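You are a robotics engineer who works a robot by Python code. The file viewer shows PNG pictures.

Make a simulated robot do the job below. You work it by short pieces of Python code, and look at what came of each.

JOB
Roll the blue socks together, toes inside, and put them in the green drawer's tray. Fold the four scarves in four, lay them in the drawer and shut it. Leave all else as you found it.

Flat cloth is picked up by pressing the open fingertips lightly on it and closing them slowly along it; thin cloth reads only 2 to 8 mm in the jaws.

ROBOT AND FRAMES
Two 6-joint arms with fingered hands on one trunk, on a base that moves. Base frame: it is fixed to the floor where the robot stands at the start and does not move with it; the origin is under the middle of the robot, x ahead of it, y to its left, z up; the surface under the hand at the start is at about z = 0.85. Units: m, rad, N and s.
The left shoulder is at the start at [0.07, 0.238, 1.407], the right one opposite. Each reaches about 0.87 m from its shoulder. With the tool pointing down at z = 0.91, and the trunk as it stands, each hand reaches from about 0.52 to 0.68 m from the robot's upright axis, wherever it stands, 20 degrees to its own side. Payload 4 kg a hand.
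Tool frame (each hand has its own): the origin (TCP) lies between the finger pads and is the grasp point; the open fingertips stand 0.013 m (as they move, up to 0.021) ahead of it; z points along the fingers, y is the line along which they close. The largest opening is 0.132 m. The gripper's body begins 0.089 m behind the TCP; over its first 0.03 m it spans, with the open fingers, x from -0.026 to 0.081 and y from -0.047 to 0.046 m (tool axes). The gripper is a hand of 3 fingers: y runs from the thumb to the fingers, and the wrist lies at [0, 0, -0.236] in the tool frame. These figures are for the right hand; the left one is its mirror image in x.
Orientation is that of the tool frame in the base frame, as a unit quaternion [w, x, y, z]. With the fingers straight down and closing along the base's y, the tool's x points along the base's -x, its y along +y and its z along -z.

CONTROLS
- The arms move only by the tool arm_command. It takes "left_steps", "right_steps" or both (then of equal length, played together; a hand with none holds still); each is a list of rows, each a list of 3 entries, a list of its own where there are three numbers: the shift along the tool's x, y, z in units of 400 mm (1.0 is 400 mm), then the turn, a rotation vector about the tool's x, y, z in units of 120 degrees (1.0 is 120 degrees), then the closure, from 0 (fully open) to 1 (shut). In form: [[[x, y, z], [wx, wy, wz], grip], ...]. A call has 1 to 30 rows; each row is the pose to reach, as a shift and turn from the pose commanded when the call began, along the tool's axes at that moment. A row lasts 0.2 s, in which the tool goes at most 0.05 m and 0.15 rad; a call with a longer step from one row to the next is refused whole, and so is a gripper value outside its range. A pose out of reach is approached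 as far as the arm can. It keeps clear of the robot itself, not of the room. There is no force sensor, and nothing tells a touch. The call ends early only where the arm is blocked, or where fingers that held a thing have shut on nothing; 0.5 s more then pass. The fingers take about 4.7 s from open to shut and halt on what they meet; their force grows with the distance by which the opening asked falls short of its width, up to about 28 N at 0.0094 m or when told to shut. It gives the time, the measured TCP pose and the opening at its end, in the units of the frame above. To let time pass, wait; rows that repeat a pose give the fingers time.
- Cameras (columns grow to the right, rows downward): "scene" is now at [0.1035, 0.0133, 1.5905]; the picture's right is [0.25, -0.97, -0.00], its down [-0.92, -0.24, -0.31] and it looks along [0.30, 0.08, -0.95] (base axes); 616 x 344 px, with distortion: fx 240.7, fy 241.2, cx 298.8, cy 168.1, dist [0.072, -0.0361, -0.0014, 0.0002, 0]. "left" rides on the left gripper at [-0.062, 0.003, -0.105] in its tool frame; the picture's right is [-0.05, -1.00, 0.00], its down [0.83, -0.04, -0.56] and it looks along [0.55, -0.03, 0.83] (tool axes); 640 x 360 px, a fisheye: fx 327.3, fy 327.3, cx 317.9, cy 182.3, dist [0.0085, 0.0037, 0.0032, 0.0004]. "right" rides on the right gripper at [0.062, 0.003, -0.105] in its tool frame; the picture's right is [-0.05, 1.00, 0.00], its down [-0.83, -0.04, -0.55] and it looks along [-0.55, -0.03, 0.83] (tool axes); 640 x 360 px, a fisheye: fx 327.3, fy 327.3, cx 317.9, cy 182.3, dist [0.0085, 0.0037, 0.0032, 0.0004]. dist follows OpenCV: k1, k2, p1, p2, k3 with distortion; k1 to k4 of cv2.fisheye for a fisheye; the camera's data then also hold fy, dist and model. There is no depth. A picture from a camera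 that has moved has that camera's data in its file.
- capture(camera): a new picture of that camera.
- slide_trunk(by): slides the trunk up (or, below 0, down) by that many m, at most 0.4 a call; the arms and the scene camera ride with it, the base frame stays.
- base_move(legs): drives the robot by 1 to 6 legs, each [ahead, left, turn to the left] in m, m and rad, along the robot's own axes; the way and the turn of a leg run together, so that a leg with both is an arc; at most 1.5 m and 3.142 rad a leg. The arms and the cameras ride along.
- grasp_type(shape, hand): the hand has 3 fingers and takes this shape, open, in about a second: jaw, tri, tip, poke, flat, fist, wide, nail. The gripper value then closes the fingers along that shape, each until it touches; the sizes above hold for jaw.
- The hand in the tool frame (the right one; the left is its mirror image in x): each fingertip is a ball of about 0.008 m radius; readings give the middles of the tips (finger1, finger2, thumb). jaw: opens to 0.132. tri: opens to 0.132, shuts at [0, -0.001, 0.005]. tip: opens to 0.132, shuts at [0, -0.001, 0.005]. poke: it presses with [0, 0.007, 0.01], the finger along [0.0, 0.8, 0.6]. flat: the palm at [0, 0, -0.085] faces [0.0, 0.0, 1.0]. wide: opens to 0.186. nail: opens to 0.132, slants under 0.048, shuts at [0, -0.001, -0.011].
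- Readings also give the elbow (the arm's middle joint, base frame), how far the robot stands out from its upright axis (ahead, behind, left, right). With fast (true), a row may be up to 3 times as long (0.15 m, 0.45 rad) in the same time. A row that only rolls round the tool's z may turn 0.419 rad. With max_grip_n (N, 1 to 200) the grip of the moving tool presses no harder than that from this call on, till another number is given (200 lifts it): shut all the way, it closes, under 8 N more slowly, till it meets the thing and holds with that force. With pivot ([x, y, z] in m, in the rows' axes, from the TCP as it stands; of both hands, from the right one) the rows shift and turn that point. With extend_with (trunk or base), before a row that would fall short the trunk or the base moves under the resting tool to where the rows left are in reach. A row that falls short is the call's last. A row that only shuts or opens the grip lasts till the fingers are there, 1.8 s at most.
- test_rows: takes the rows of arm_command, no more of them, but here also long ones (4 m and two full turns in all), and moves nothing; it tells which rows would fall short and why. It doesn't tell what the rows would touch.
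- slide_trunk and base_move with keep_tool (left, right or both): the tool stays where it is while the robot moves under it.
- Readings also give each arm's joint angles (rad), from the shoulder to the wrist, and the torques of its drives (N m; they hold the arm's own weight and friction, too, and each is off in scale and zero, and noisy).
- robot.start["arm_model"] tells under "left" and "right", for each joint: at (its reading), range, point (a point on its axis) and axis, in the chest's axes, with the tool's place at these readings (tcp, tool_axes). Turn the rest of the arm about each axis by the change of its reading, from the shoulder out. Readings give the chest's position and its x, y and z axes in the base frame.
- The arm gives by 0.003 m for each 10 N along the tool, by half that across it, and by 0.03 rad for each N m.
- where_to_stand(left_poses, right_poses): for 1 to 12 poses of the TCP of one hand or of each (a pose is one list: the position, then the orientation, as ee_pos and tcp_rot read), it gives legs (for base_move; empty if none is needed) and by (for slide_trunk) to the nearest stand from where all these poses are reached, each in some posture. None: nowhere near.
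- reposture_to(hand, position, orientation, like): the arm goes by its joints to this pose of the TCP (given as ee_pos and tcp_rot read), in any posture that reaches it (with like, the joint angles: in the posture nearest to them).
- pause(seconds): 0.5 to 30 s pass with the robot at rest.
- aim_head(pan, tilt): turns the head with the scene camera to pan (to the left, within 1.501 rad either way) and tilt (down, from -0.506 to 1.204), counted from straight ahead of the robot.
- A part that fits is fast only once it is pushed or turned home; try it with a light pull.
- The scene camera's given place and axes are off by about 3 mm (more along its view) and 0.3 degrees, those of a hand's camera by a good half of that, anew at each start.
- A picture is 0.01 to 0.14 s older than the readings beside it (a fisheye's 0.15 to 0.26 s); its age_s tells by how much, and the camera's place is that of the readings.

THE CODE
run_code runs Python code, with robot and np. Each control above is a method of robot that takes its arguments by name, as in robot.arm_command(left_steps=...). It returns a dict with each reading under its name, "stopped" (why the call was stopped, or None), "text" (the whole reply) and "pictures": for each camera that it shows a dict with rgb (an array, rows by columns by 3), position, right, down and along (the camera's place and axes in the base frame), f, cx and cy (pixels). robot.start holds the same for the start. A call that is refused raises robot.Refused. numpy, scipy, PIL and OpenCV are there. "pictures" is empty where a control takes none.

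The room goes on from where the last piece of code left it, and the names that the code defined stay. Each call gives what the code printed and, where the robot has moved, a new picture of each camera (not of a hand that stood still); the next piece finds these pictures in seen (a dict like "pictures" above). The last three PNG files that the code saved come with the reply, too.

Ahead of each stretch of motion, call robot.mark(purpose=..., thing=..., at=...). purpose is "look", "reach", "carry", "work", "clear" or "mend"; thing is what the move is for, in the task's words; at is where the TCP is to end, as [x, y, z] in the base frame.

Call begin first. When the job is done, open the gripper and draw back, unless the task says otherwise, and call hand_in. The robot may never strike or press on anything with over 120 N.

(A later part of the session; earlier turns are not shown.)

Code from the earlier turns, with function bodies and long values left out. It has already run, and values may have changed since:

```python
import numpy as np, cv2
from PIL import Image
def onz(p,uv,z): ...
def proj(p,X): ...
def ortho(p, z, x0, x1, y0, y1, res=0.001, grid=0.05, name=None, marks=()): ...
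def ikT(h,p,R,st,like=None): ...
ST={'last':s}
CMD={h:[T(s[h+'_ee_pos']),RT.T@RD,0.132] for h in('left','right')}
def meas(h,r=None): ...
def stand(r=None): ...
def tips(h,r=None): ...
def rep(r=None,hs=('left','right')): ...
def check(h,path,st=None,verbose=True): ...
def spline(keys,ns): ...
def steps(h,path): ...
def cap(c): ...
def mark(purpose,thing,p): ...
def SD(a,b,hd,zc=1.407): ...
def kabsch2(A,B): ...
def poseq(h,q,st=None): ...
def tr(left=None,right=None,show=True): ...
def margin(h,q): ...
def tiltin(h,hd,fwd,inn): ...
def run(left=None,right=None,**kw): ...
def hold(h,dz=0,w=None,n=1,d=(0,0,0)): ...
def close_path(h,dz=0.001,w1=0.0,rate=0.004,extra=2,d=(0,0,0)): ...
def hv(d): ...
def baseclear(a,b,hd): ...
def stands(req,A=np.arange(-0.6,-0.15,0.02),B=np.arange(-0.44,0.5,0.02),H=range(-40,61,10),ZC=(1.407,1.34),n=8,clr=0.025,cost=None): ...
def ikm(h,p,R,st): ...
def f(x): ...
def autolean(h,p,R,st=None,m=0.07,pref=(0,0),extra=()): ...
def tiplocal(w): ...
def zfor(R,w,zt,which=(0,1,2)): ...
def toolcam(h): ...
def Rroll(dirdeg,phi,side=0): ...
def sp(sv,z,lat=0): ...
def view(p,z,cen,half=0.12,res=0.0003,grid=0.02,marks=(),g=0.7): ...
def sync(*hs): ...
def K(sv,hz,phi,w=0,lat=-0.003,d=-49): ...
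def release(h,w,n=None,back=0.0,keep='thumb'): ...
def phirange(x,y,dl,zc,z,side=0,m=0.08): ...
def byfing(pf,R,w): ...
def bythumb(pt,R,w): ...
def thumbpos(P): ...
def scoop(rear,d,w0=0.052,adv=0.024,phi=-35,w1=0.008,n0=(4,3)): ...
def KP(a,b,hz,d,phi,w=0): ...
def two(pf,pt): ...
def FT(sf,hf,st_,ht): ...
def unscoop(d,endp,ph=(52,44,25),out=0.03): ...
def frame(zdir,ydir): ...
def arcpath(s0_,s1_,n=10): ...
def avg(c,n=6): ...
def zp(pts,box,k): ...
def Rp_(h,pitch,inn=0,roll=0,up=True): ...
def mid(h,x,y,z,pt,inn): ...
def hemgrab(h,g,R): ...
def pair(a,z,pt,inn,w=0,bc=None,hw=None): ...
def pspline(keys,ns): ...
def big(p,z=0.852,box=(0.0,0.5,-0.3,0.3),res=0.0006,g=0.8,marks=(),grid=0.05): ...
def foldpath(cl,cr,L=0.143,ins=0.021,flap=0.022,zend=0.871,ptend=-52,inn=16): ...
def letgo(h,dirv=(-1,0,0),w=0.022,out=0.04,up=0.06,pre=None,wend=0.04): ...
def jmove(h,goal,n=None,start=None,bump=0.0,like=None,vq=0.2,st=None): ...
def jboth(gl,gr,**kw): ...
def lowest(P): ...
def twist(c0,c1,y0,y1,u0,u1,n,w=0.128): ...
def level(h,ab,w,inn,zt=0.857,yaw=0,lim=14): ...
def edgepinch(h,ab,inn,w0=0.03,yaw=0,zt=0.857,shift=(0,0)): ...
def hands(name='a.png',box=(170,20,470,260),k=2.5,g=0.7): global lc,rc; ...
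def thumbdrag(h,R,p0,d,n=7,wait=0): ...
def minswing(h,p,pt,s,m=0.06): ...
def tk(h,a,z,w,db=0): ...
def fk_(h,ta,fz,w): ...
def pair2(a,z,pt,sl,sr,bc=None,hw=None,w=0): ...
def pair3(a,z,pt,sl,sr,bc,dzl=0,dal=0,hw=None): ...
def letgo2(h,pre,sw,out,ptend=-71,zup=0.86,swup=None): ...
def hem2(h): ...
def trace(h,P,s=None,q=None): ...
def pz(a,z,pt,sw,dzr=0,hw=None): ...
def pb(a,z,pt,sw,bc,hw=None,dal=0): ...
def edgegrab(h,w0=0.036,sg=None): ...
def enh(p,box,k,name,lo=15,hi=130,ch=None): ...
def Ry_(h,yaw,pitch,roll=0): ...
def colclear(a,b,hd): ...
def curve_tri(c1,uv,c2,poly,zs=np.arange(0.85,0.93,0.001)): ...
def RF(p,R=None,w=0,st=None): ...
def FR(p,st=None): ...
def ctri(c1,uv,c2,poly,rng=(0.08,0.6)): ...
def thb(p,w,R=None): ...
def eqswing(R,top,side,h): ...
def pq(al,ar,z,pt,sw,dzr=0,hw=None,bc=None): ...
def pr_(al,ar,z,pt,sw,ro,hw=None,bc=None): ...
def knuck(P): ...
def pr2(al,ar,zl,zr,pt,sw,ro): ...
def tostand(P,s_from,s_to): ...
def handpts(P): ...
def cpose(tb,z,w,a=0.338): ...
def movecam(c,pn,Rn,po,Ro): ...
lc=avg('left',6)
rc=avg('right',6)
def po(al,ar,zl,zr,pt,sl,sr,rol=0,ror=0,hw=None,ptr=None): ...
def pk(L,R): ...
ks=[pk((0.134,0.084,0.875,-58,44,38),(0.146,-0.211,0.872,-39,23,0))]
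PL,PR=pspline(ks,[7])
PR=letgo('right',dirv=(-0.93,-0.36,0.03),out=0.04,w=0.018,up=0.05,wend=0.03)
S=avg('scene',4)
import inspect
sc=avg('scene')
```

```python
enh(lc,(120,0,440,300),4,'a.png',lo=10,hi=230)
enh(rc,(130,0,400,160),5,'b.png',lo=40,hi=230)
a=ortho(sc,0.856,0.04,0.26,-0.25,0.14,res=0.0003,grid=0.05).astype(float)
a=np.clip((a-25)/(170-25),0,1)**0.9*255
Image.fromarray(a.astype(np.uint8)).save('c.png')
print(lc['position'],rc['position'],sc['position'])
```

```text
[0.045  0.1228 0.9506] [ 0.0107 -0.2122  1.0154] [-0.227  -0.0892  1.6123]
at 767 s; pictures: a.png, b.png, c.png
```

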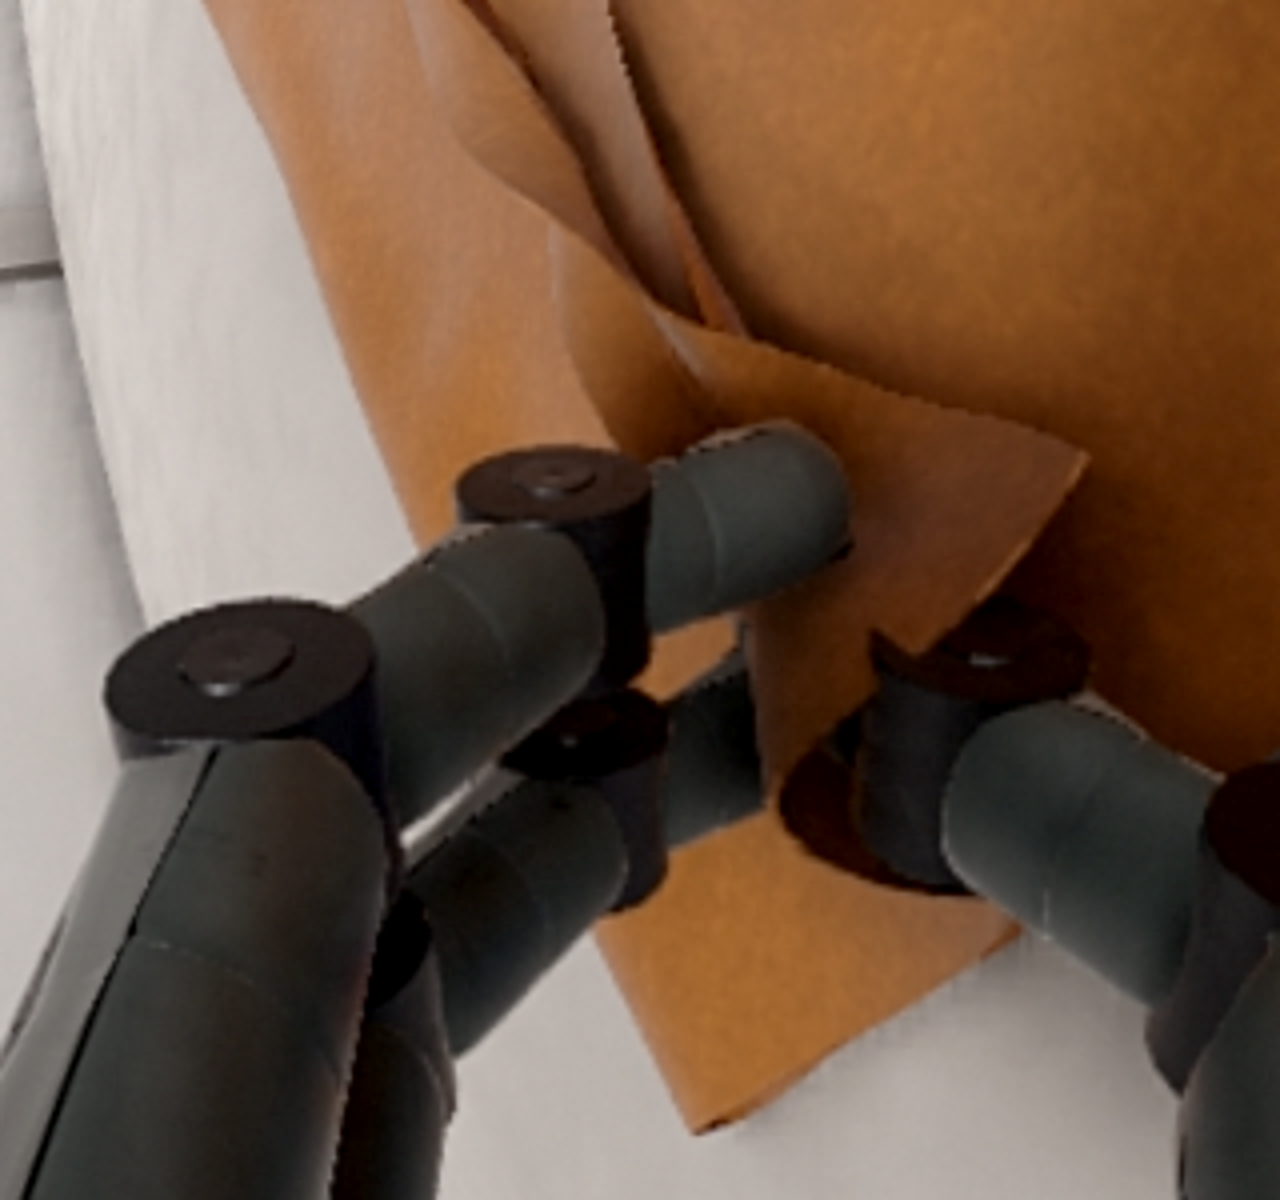

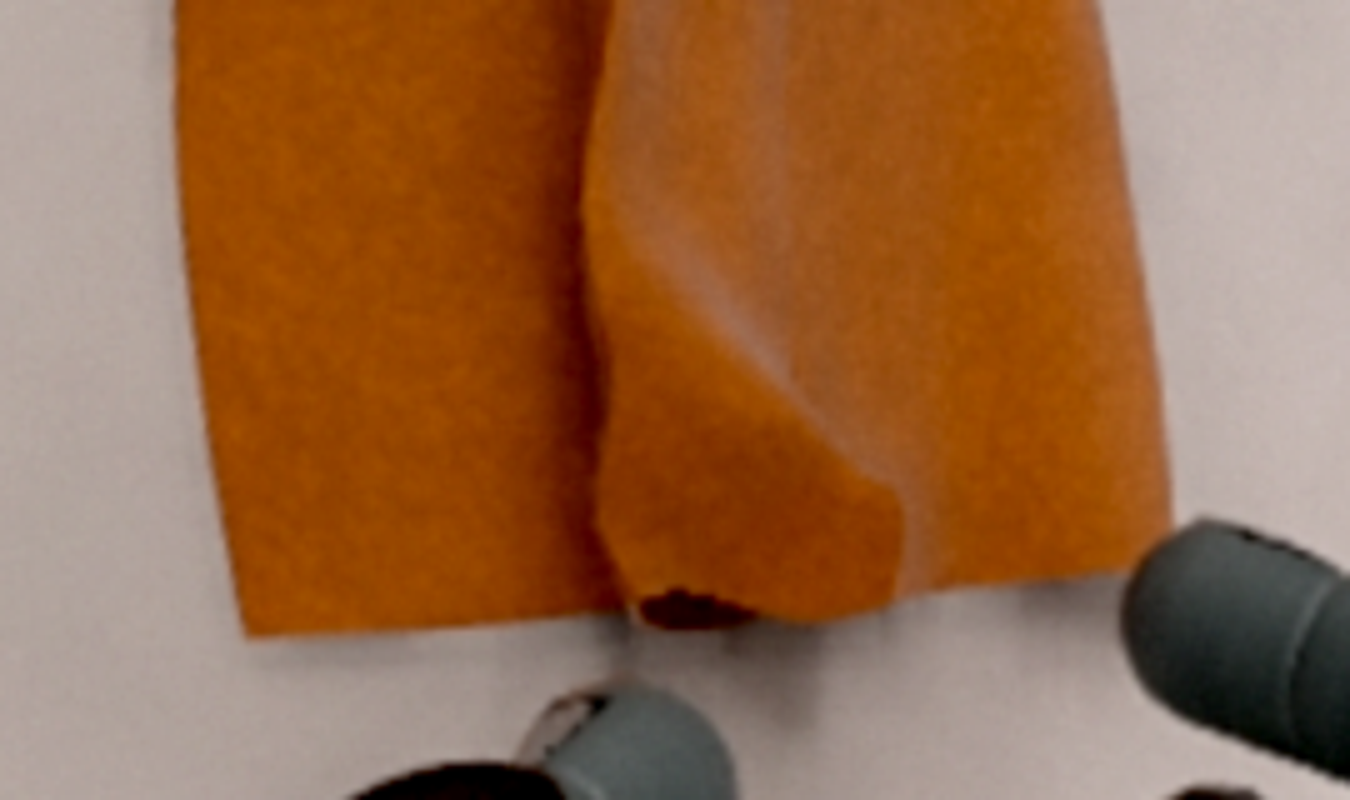

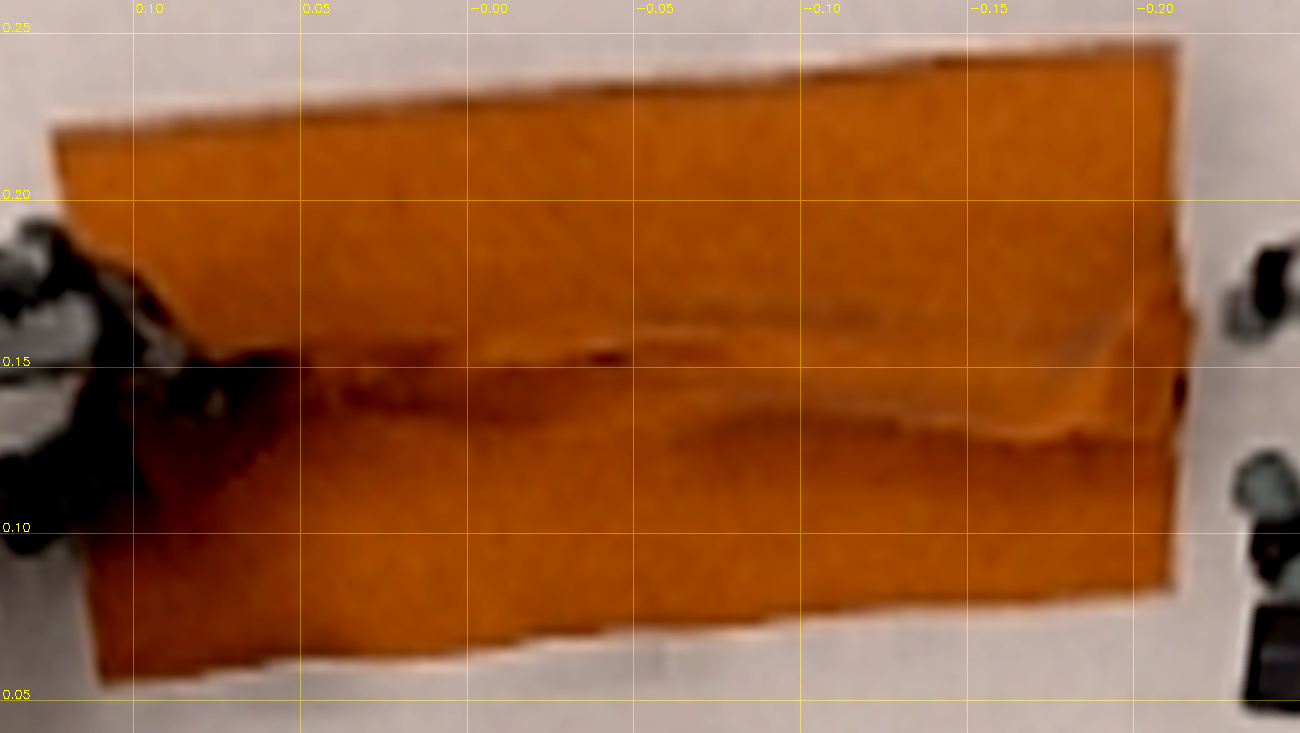

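```python
mark('mend','orange scarf: lift the top edge to unroll the pleat',(0.124,0.09,0.922))
K=[CMD['left'],(np.array([0.132,0.087,0.900]),Rp_('left',-55,44,36),0),(np.array([0.124,0.090,0.922]),Rp_('left',-52,44,34),0)]
P=spline(K,[3,3])
check('left',P)
run(left=P)
sc=avg('scene')
def orth(p,name,box=(0.02,0.28,-0.27,0.16),z=0.856,res=0.00035,lo=20,hi=175):
    a=ortho(p,z,*box,res=res,grid=0.05).astype(float);a=np.clip((a-lo)/(hi-lo),0,1)**0.9*255
    Image.fromarray(a.astype(np.uint8)).save(name)
orth(sc,'a.png')
hands('b.png',box=(120,0,520,300),k=2)
```

```text
check left rows 6 worst margin,joint,row (0.871, 1, 0) max jump 0.04 q end [-0.14  0.33  0.    1.64  1.23 -1.05 -1.13]
t 768.2 stopped None stand -0.353 -0.089 -0.1 z1.410
  left p [0.1238 0.0931 0.9221] err mm [-0.2  3.1  0.1] rot err [ 0.9 -0.1  0.1] w 0.0 tipz [0.923  0.9197 0.9165] 
     q [-0.147, 0.34, 0.0, 1.662, 1.225, -1.045, -1.124] tq [3.44, 5.19, 0.55, 6.82, 0.9, 0.24, -0.09]
at 768 s; pictures: scene, left, a.png, b.png
```

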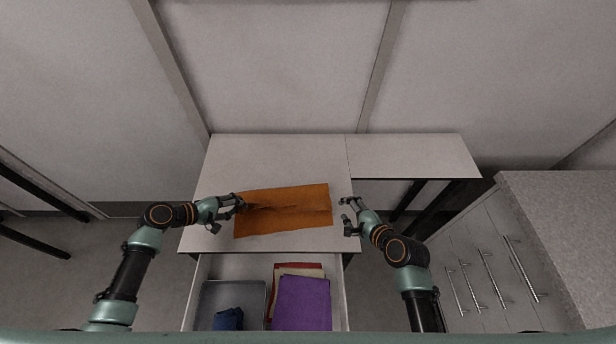

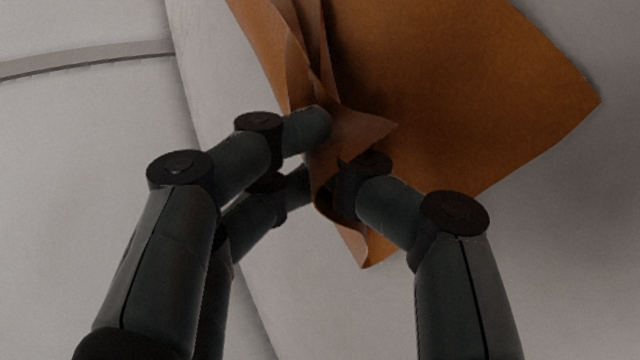

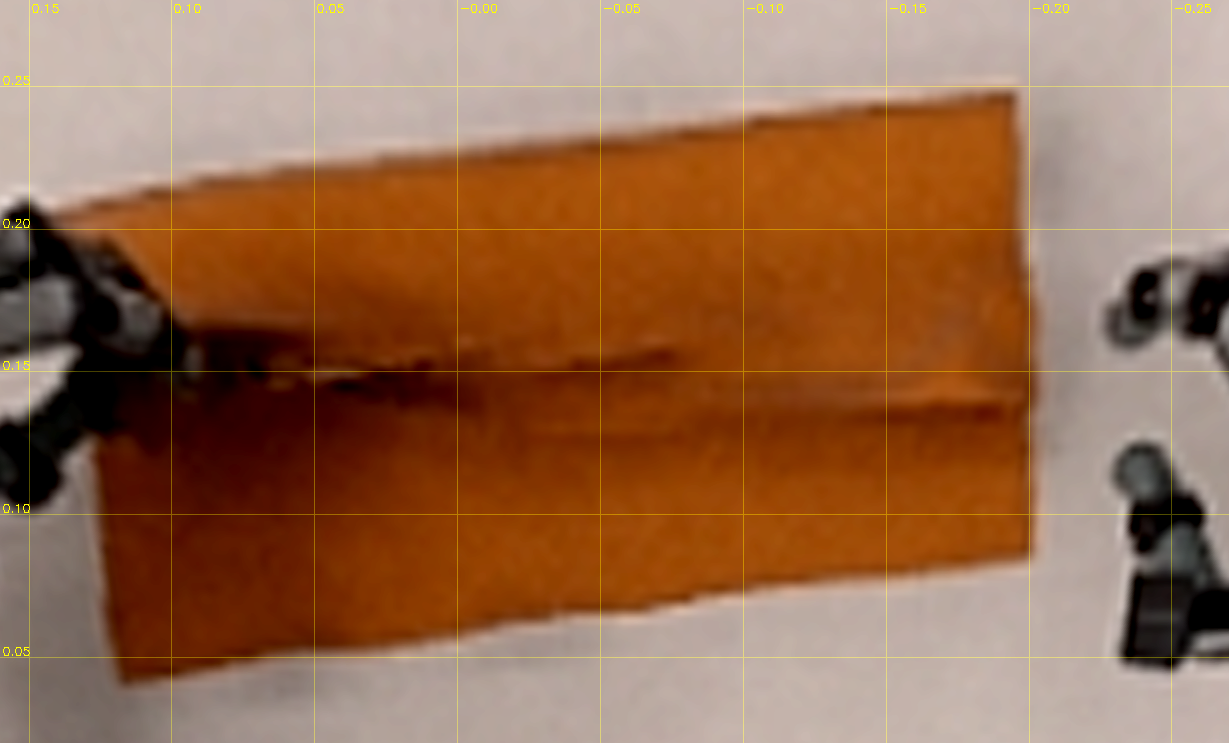

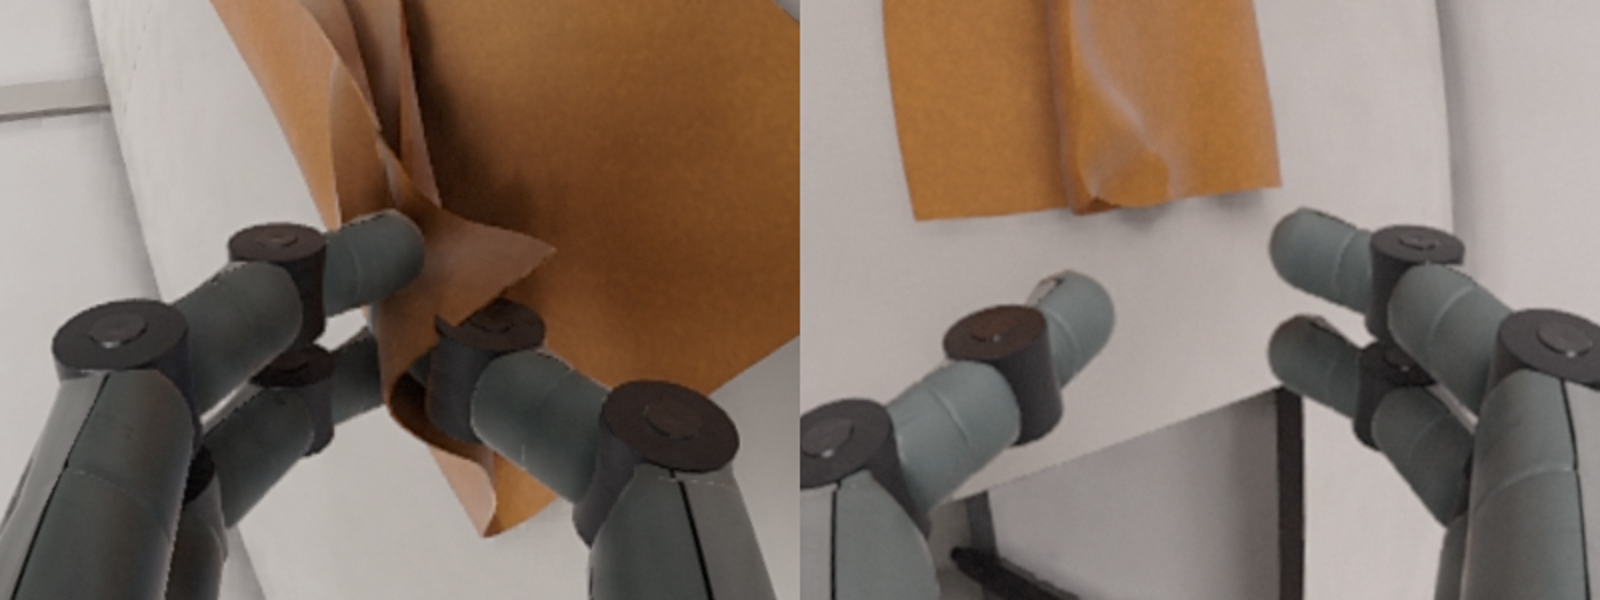

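```python
enh(lc,(220,0,420,280),4.5,'a.png',lo=5,hi=170)
enh(rc,(150,0,380,130),6,'b.png',lo=50,hi=220)
enh(sc,(225,175,345,245),11,'c.png',lo=10,hi=170)
```

```text
at 768 s; pictures: a.png, b.png, c.png
```

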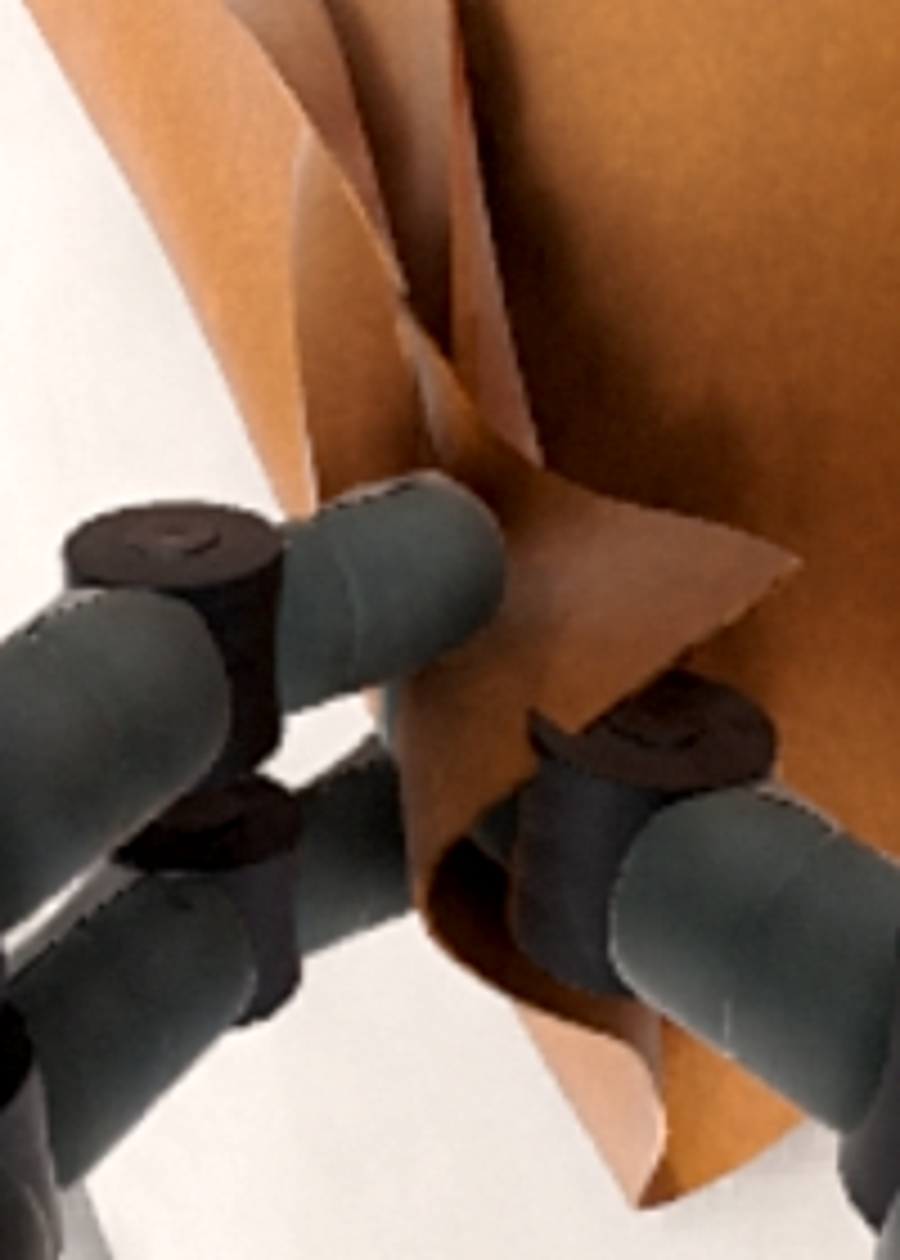

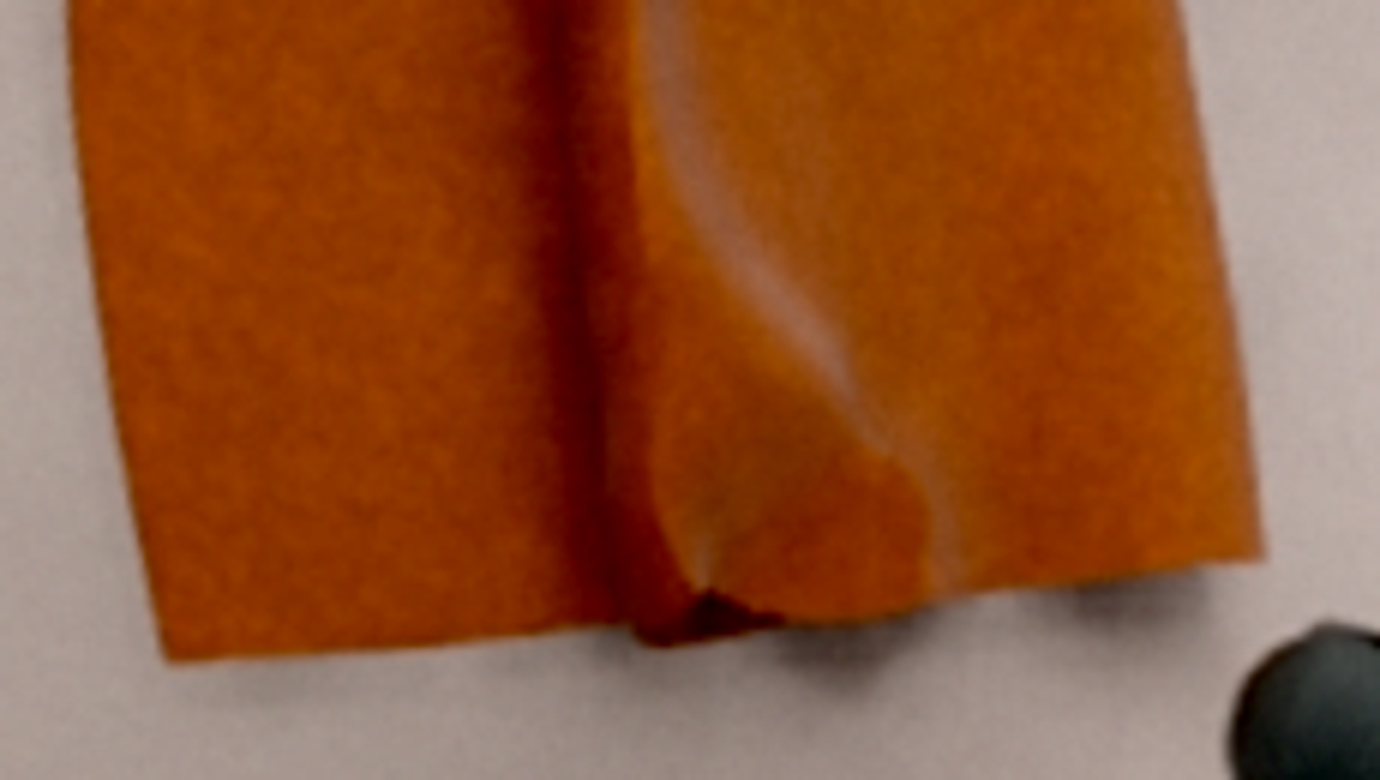

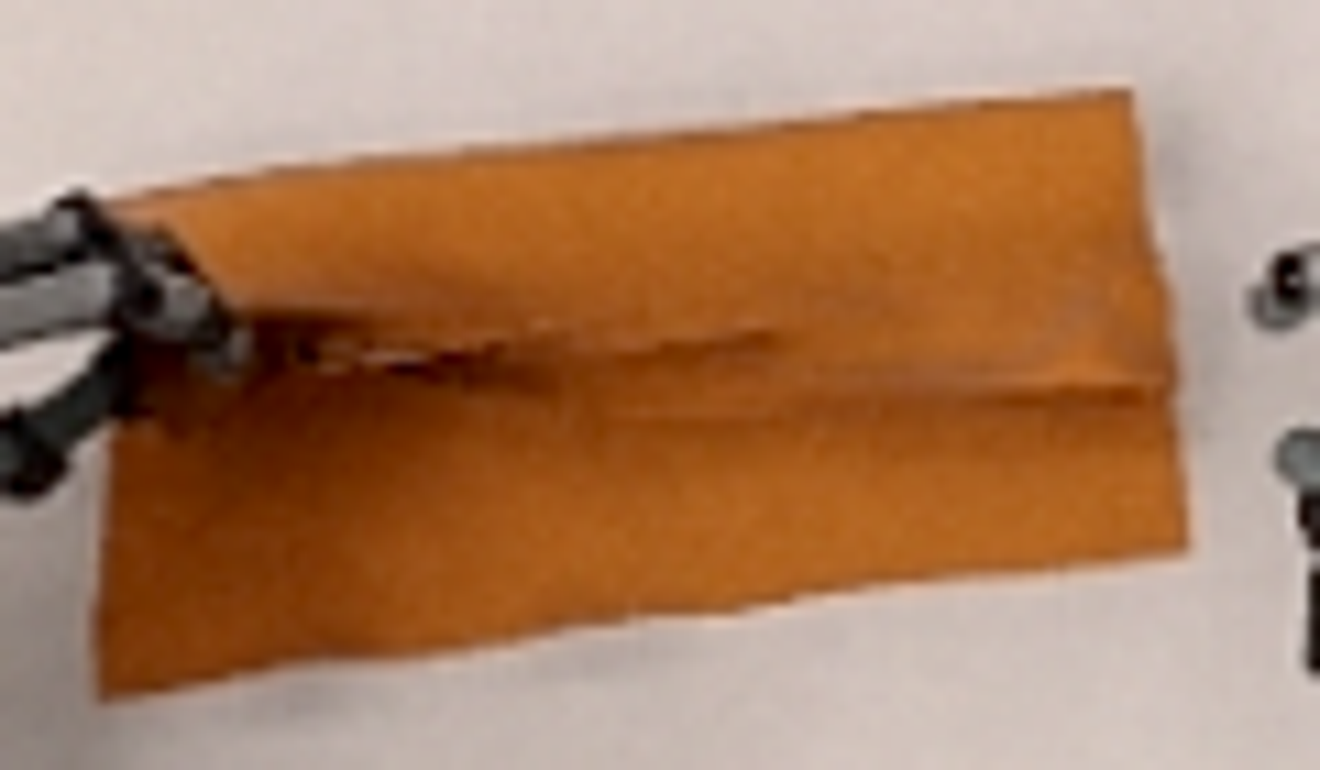

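```python
G=(np.array([0.14,-0.30,0.905]),Rp_('right',-22,68,0),0.04)
P=spline([CMD['right'],(np.array([0.125,-0.275,0.93]),Rp_('right',-30,46),0.035),G],[4,4])
check('right',P);print(lowest(P),steps('right',P)); print(handpts(G)[:4])
mark('look','orange scarf: right end of the top edge',G[0])
run(right=P)
rc=avg('right')
enh(rc,(160,0,480,220),4.5,'a.png',lo=10,hi=220)
print(rc['position'])
```

```text
check right rows 8 worst margin,joint,row (0.455, 3, 7) max jump 0.29 q end [ 0.23  0.34  0.    0.76  1.87 -1.44 -1.74]
0.87 (np.float64(0.0144), np.float64(0.108))
[[ 0.1108 -0.3509  0.8531]
 [ 0.0902 -0.3419  0.8615]
 [ 0.1261 -0.3212  0.8589]
 [ 0.1055 -0.3122  0.8672]]
t 770.6 stopped None stand -0.352 -0.090 -0.1 z1.410
  right p [ 0.1369 -0.2979  0.906 ] err mm [-3.1  2.1  1. ] rot err [ 0.3  0.6 -0.8] w 0.0377 tipz [0.9353 0.926  0.8791] 
     q [0.18, 0.346, 0.0, 0.833, 1.892, -1.41, -1.702] tq [8.26, 5.54, 0.28, 5.29, 0.74, -0.31, 0.02]
[ 0.0477 -0.3712  0.9459]
at 771 s; pictures: scene, right, a.png
```

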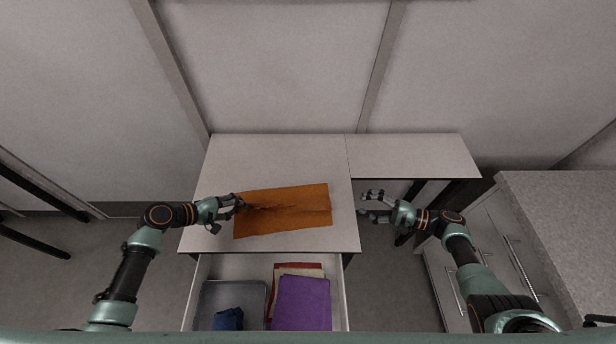

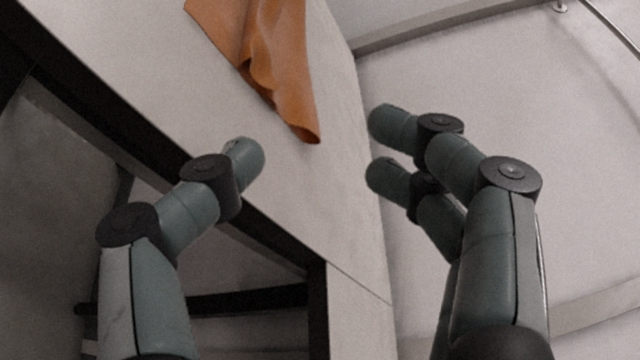

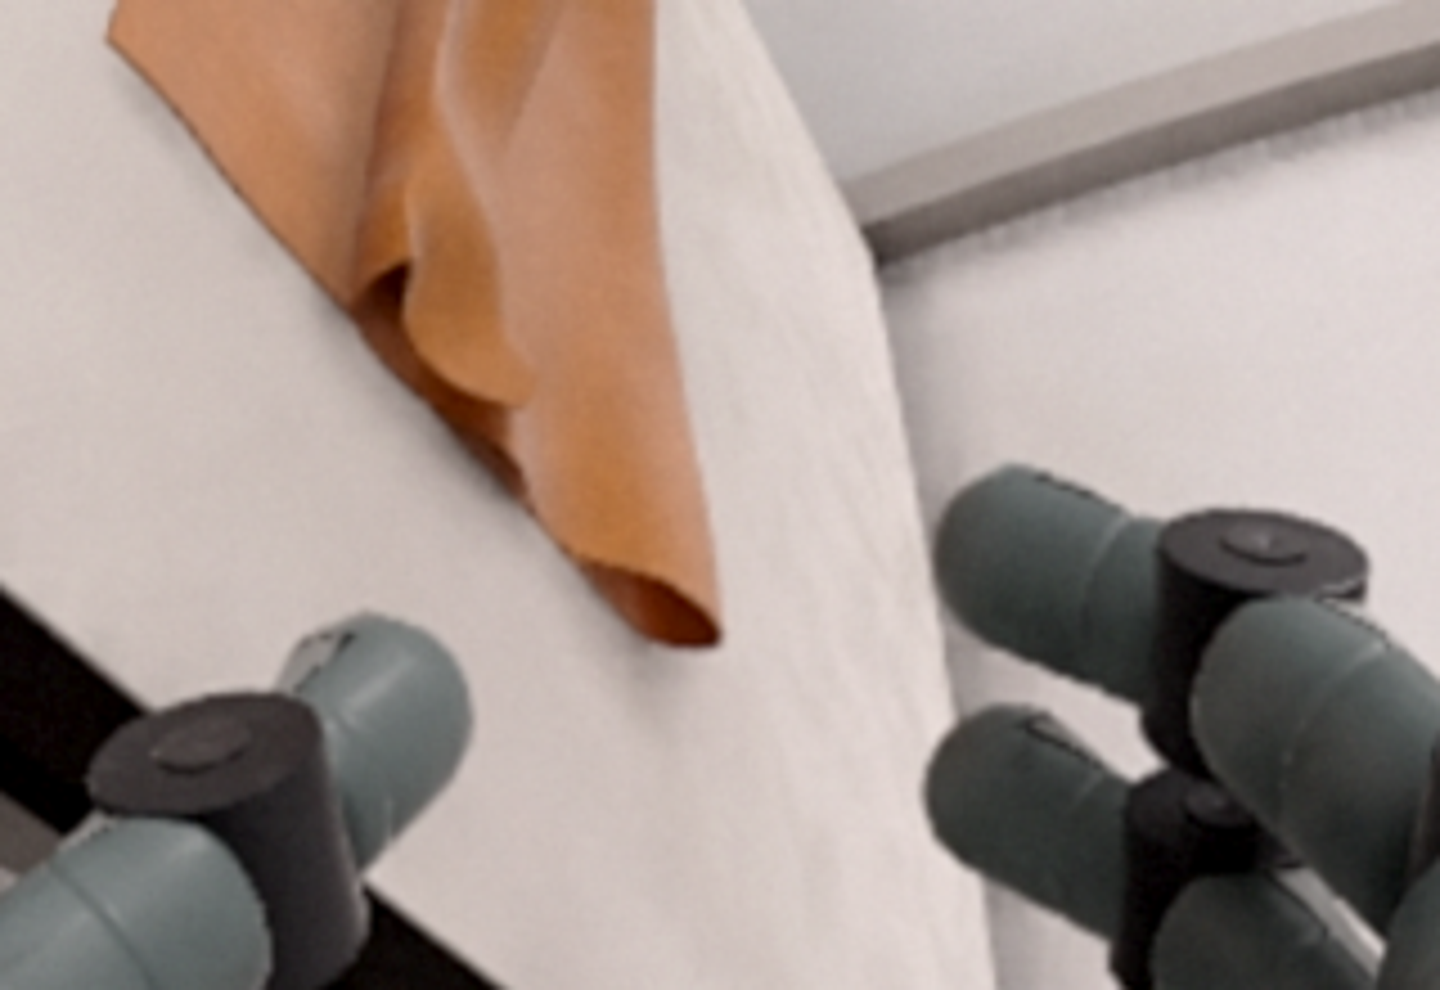

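```python
def upright(p,target,fov=0.5,size=(1400,700),lo=20,hi=220,name='a.png',g=0.85):
    import cv2
    o=p['position'];z=np.array(target)-o;D=np.linalg.norm(z);z/=D
    x=np.cross(z,[0,0,1.]);x/=np.linalg.norm(x);y=np.cross(z,x)
    f=size[0]/fov
    U,V=np.meshgrid(np.arange(size[0])-size[0]/2,np.arange(size[1])-size[1]/2)
    X=o+D*(z+U[...,None]/f*x+V[...,None]/f*y)
    uv=proj(p,X.reshape(-1,3)).reshape(size[1],size[0],2).astype(np.float32)
    a=cv2.remap(p['rgb'].astype(np.float32),uv[...,0],uv[...,1],cv2.INTER_CUBIC)
    a=np.clip((a-lo)/(hi-lo),0,1)**g*255
    Image.fromarray(a.astype(np.uint8)).save(name)
    return lambda u,v: (z+(u-size[0]/2)/f*x+(v-size[1]/2)/f*y)
fr=upright(rc,(0.165,-0.2,0.862),fov=0.62,lo=10,hi=200)
enh(rc,(225,35,305,125),12,'b.png',lo=5,hi=170)
```

```text
at 771 s; pictures: a.png, b.png
```

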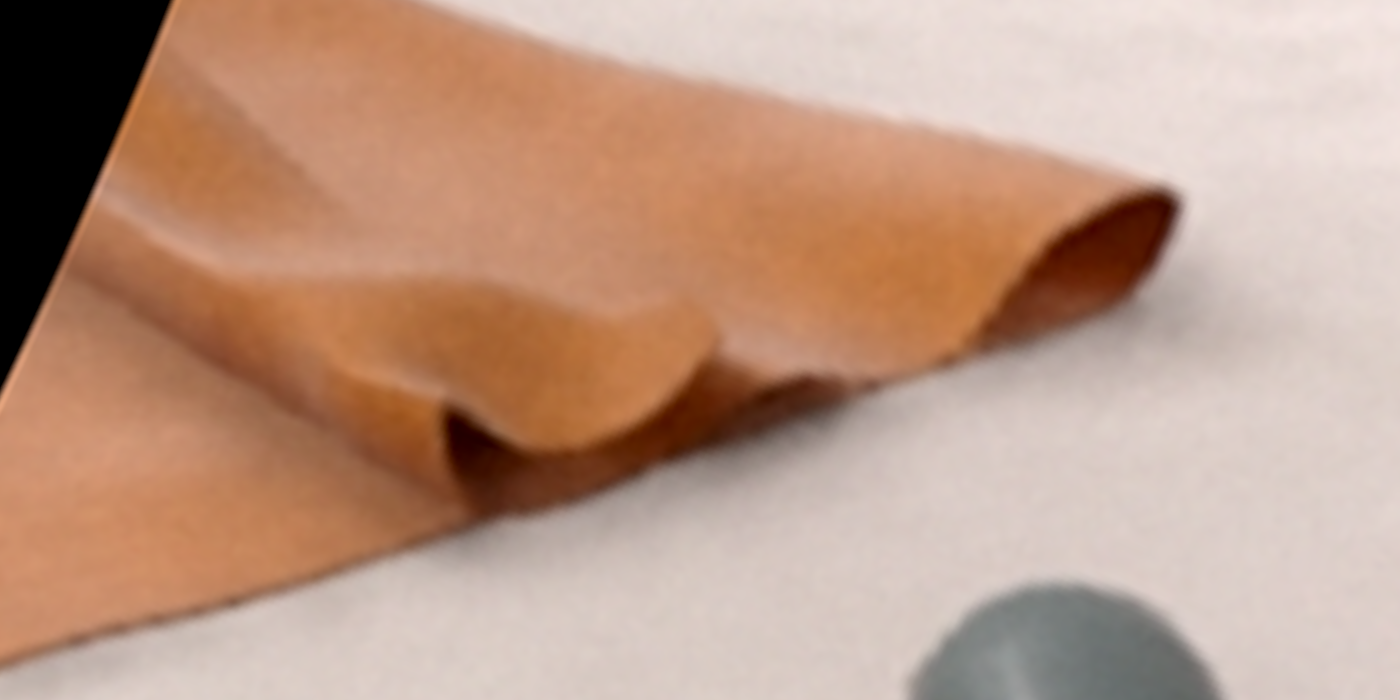

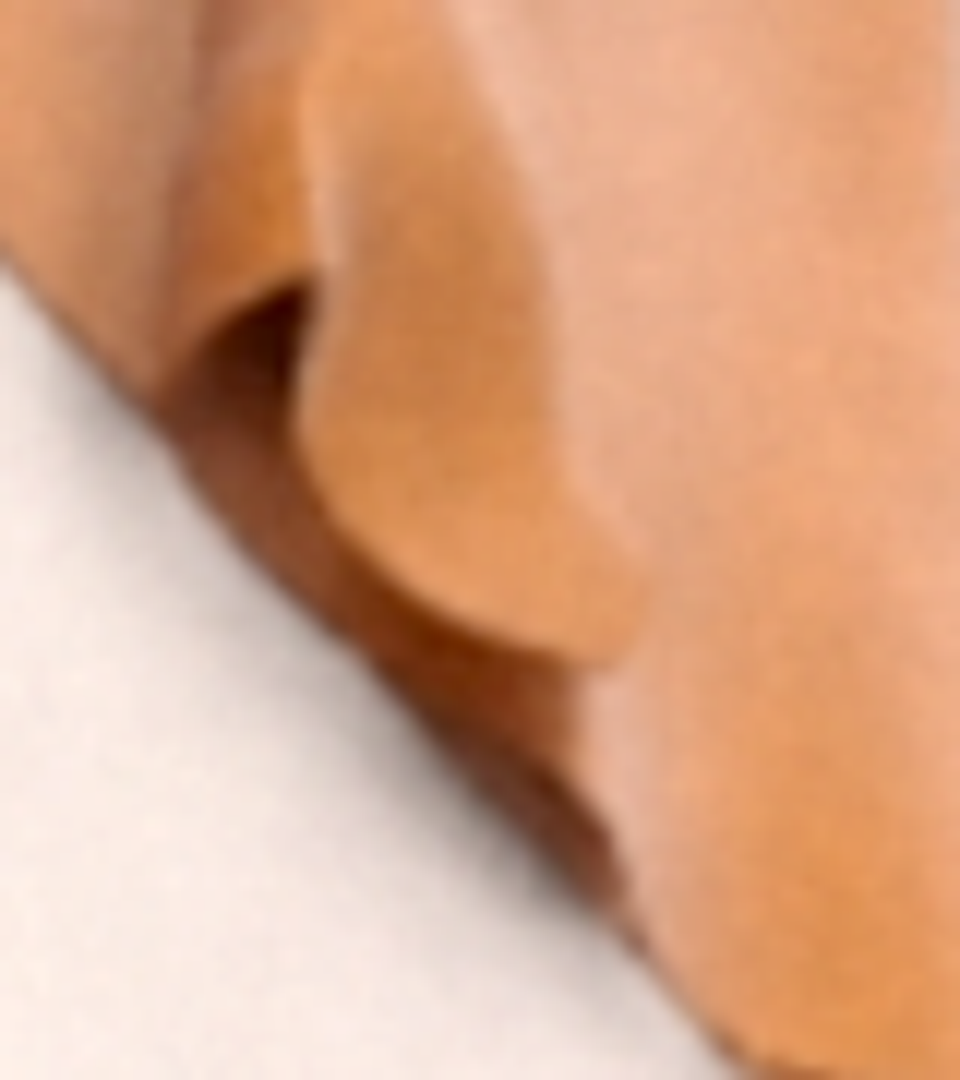

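```python
o=rc['position']
def onb(u,v,b):
    d=fr(u,v);return o+d*(b-o[1])/d[1]
def onzz(u,v,z):
    d=fr(u,v);return o+d*(z-o[2])/d[2]
print(onzz(0,665,0.851),onzz(480,515,0.851),onzz(960,352,0.851),onz(rc,np.array([[160+108/4.5,40/4.5]]),0.851))
pts=[(960,352),(1060,325),(1130,295),(1165,255),(1180,200),(1160,186),(1090,213),(1040,255),(1000,310),(960,350),(880,380),(800,375),(760,395),(650,462),(520,512),(475,505),(450,460),(445,405),(480,425),(540,452),(600,445),(660,410),(715,345),(700,305)]
for b in(-0.2,):
    X=np.array([onb(u,v,b) for u,v in pts]);s=np.r_[0,np.cumsum(np.linalg.norm(np.diff(X,axis=0),axis=1))]
    for p_,x,s_ in zip(pts,X,s):print(p_,np.round(x,3),round(s_,3))
```

```text
[ 0.0926 -0.2024  0.851 ] [ 0.1395 -0.2002  0.851 ] [ 0.204  -0.1945  0.851 ] [[ 0.086  -0.2034  0.851 ]]
(960, 352) [ 0.199 -0.2    0.854] 0.0
(1060, 325) [ 0.214 -0.2    0.854] 0.015
(1130, 295) [ 0.224 -0.2    0.855] 0.025
(1165, 255) [ 0.23  -0.2    0.859] 0.032
(1180, 200) [ 0.231 -0.2    0.865] 0.038
(1160, 186) [ 0.228 -0.2    0.868] 0.042
(1090, 213) [ 0.217 -0.2    0.866] 0.053
(1040, 255) [ 0.21  -0.2    0.863] 0.061
(1000, 310) [ 0.205 -0.2    0.858] 0.069
(960, 350) [ 0.199 -0.2    0.854] 0.075
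(880, 380) [ 0.188 -0.2    0.853] 0.086
(800, 375) [ 0.177 -0.2    0.856] 0.097
(760, 395) [ 0.172 -0.2    0.855] 0.102
(650, 462) [ 0.159 -0.2    0.851] 0.116
(520, 512) [ 0.144 -0.2    0.85 ] 0.132
(475, 505) [ 0.139 -0.2    0.852] 0.137
(450, 460) [ 0.137 -0.2    0.857] 0.143
(445, 405) [ 0.136 -0.2    0.863] 0.148
(480, 425) [ 0.14 -0.2   0.86] 0.153
(540, 452) [ 0.146 -0.2    0.856] 0.161
(600, 445) [ 0.153 -0.2    0.855] 0.168
(660, 410) [ 0.16  -0.2    0.857] 0.175
(715, 345) [ 0.167 -0.2    0.862] 0.183
(700, 305) [ 0.165 -0.2    0.867] 0.188
at 771 s; pictures: none, as the robot has not moved
```

```python
p,R=meas('right');print((tips('right')-p)@R, ST['last']['right_width'])
p,R=meas('left');print((tips('left')-p)@R)
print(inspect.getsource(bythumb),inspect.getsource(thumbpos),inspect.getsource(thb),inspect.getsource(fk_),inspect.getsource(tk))
for pt,sw,w in[(-84,30,0.072),(-80,30,0.045),(-70,32,0.02),(-58,35,0.0)]:
    R=Rp_('right',pt,sw);G=bythumb(np.array([0.104,-0.177,0.8595]),R,w)
    print(pt,np.round(G[0],3),np.round(G[0]+tiplocal(w)@R.T,3).tolist(),ikT('right',G[0],R,stand(),like=np.array(ST['last']['right_joint angles'])))
```

```text
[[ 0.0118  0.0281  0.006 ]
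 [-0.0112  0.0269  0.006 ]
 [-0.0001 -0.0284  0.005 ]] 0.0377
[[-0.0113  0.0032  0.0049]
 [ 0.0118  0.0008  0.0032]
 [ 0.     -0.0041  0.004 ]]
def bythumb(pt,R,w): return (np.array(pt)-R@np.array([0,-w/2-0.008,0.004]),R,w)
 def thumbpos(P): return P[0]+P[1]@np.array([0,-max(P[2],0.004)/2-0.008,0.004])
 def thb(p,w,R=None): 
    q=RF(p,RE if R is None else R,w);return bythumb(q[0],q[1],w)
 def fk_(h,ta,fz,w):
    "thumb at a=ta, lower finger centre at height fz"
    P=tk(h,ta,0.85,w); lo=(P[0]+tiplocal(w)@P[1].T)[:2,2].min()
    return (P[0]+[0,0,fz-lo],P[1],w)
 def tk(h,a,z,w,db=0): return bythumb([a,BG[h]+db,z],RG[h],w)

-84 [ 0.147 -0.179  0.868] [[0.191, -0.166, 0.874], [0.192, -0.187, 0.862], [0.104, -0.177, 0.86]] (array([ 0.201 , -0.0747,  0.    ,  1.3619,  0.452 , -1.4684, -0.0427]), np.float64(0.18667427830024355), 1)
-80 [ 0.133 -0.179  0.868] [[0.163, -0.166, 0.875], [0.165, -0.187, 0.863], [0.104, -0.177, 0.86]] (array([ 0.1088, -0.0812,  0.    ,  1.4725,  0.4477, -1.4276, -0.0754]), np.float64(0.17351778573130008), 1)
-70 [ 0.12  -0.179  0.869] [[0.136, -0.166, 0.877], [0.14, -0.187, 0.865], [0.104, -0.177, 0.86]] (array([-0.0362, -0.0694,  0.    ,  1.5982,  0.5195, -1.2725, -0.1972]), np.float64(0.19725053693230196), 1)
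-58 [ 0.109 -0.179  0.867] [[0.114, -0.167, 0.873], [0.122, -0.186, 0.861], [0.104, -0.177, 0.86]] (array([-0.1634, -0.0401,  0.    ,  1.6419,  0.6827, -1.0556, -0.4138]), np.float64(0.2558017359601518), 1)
at 771 s; pictures: none, as the robot has not moved
```

```python
TH=np.array([0.103,-0.177,0.8595])
R0=Rp_('right',-83.5,30)
G1=bythumb(TH+[0,0,0.016],R0,0.074)
mid=(np.array([0.14,-0.235,0.925]),Rp_('right',-55,48),0.06)
P=spline([CMD['right'],mid,bythumb(TH+[0,-0.005,0.035],Rp_('right',-80,32),0.073),G1],[7,6,3])
check('right',P);print(lowest(P),steps('right',P),knuck(P))
mark('mend','orange scarf: roll the curled corner forward and re-grip it',bythumb(TH,R0,0.074)[0])
run(right=P)
p,R=meas('right');print((tips('right')-p)@R);print(tips('right'))
rc=avg('right');sc=avg('scene')
enh(rc,(120,0,520,260),3.3,'a.png',lo=10,hi=220);orth(sc,'b.png')
```

```text
check right rows 16 worst margin,joint,row (0.179, 1, 15) max jump 0.18 q end [ 0.19 -0.08  0.    1.43  0.45 -1.51 -0.02]
0.868 (np.float64(0.0112), np.float64(0.096)) [0.874 0.883 0.883 0.892 0.881 0.964 0.897 0.98  0.919 0.945]
t 774.4 stopped None stand -0.352 -0.089 -0.1 z1.410
  right p [ 0.1453 -0.1763  0.8851] err mm [-2.   2.7  1.1] rot err [ 0.2  0.7 -0.5] w 0.0734 tipz [0.8902 0.8784 0.8773] 
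     q [0.182, -0.084, 0.0, 1.447, 0.445, -1.524, -0.007] tq [9.35, -1.93, 0.24, 6.56, 0.47, 0.17, -0.02]
[[ 0.0116  0.0436  0.0059]
 [-0.012   0.0443  0.006 ]
 [ 0.0006 -0.0443  0.0042]]
[[ 0.1887 -0.1637  0.8902]
 [ 0.1904 -0.1841  0.8784]
 [ 0.1016 -0.1733  0.8773]]
at 774 s; pictures: scene, right, a.png, b.png
```

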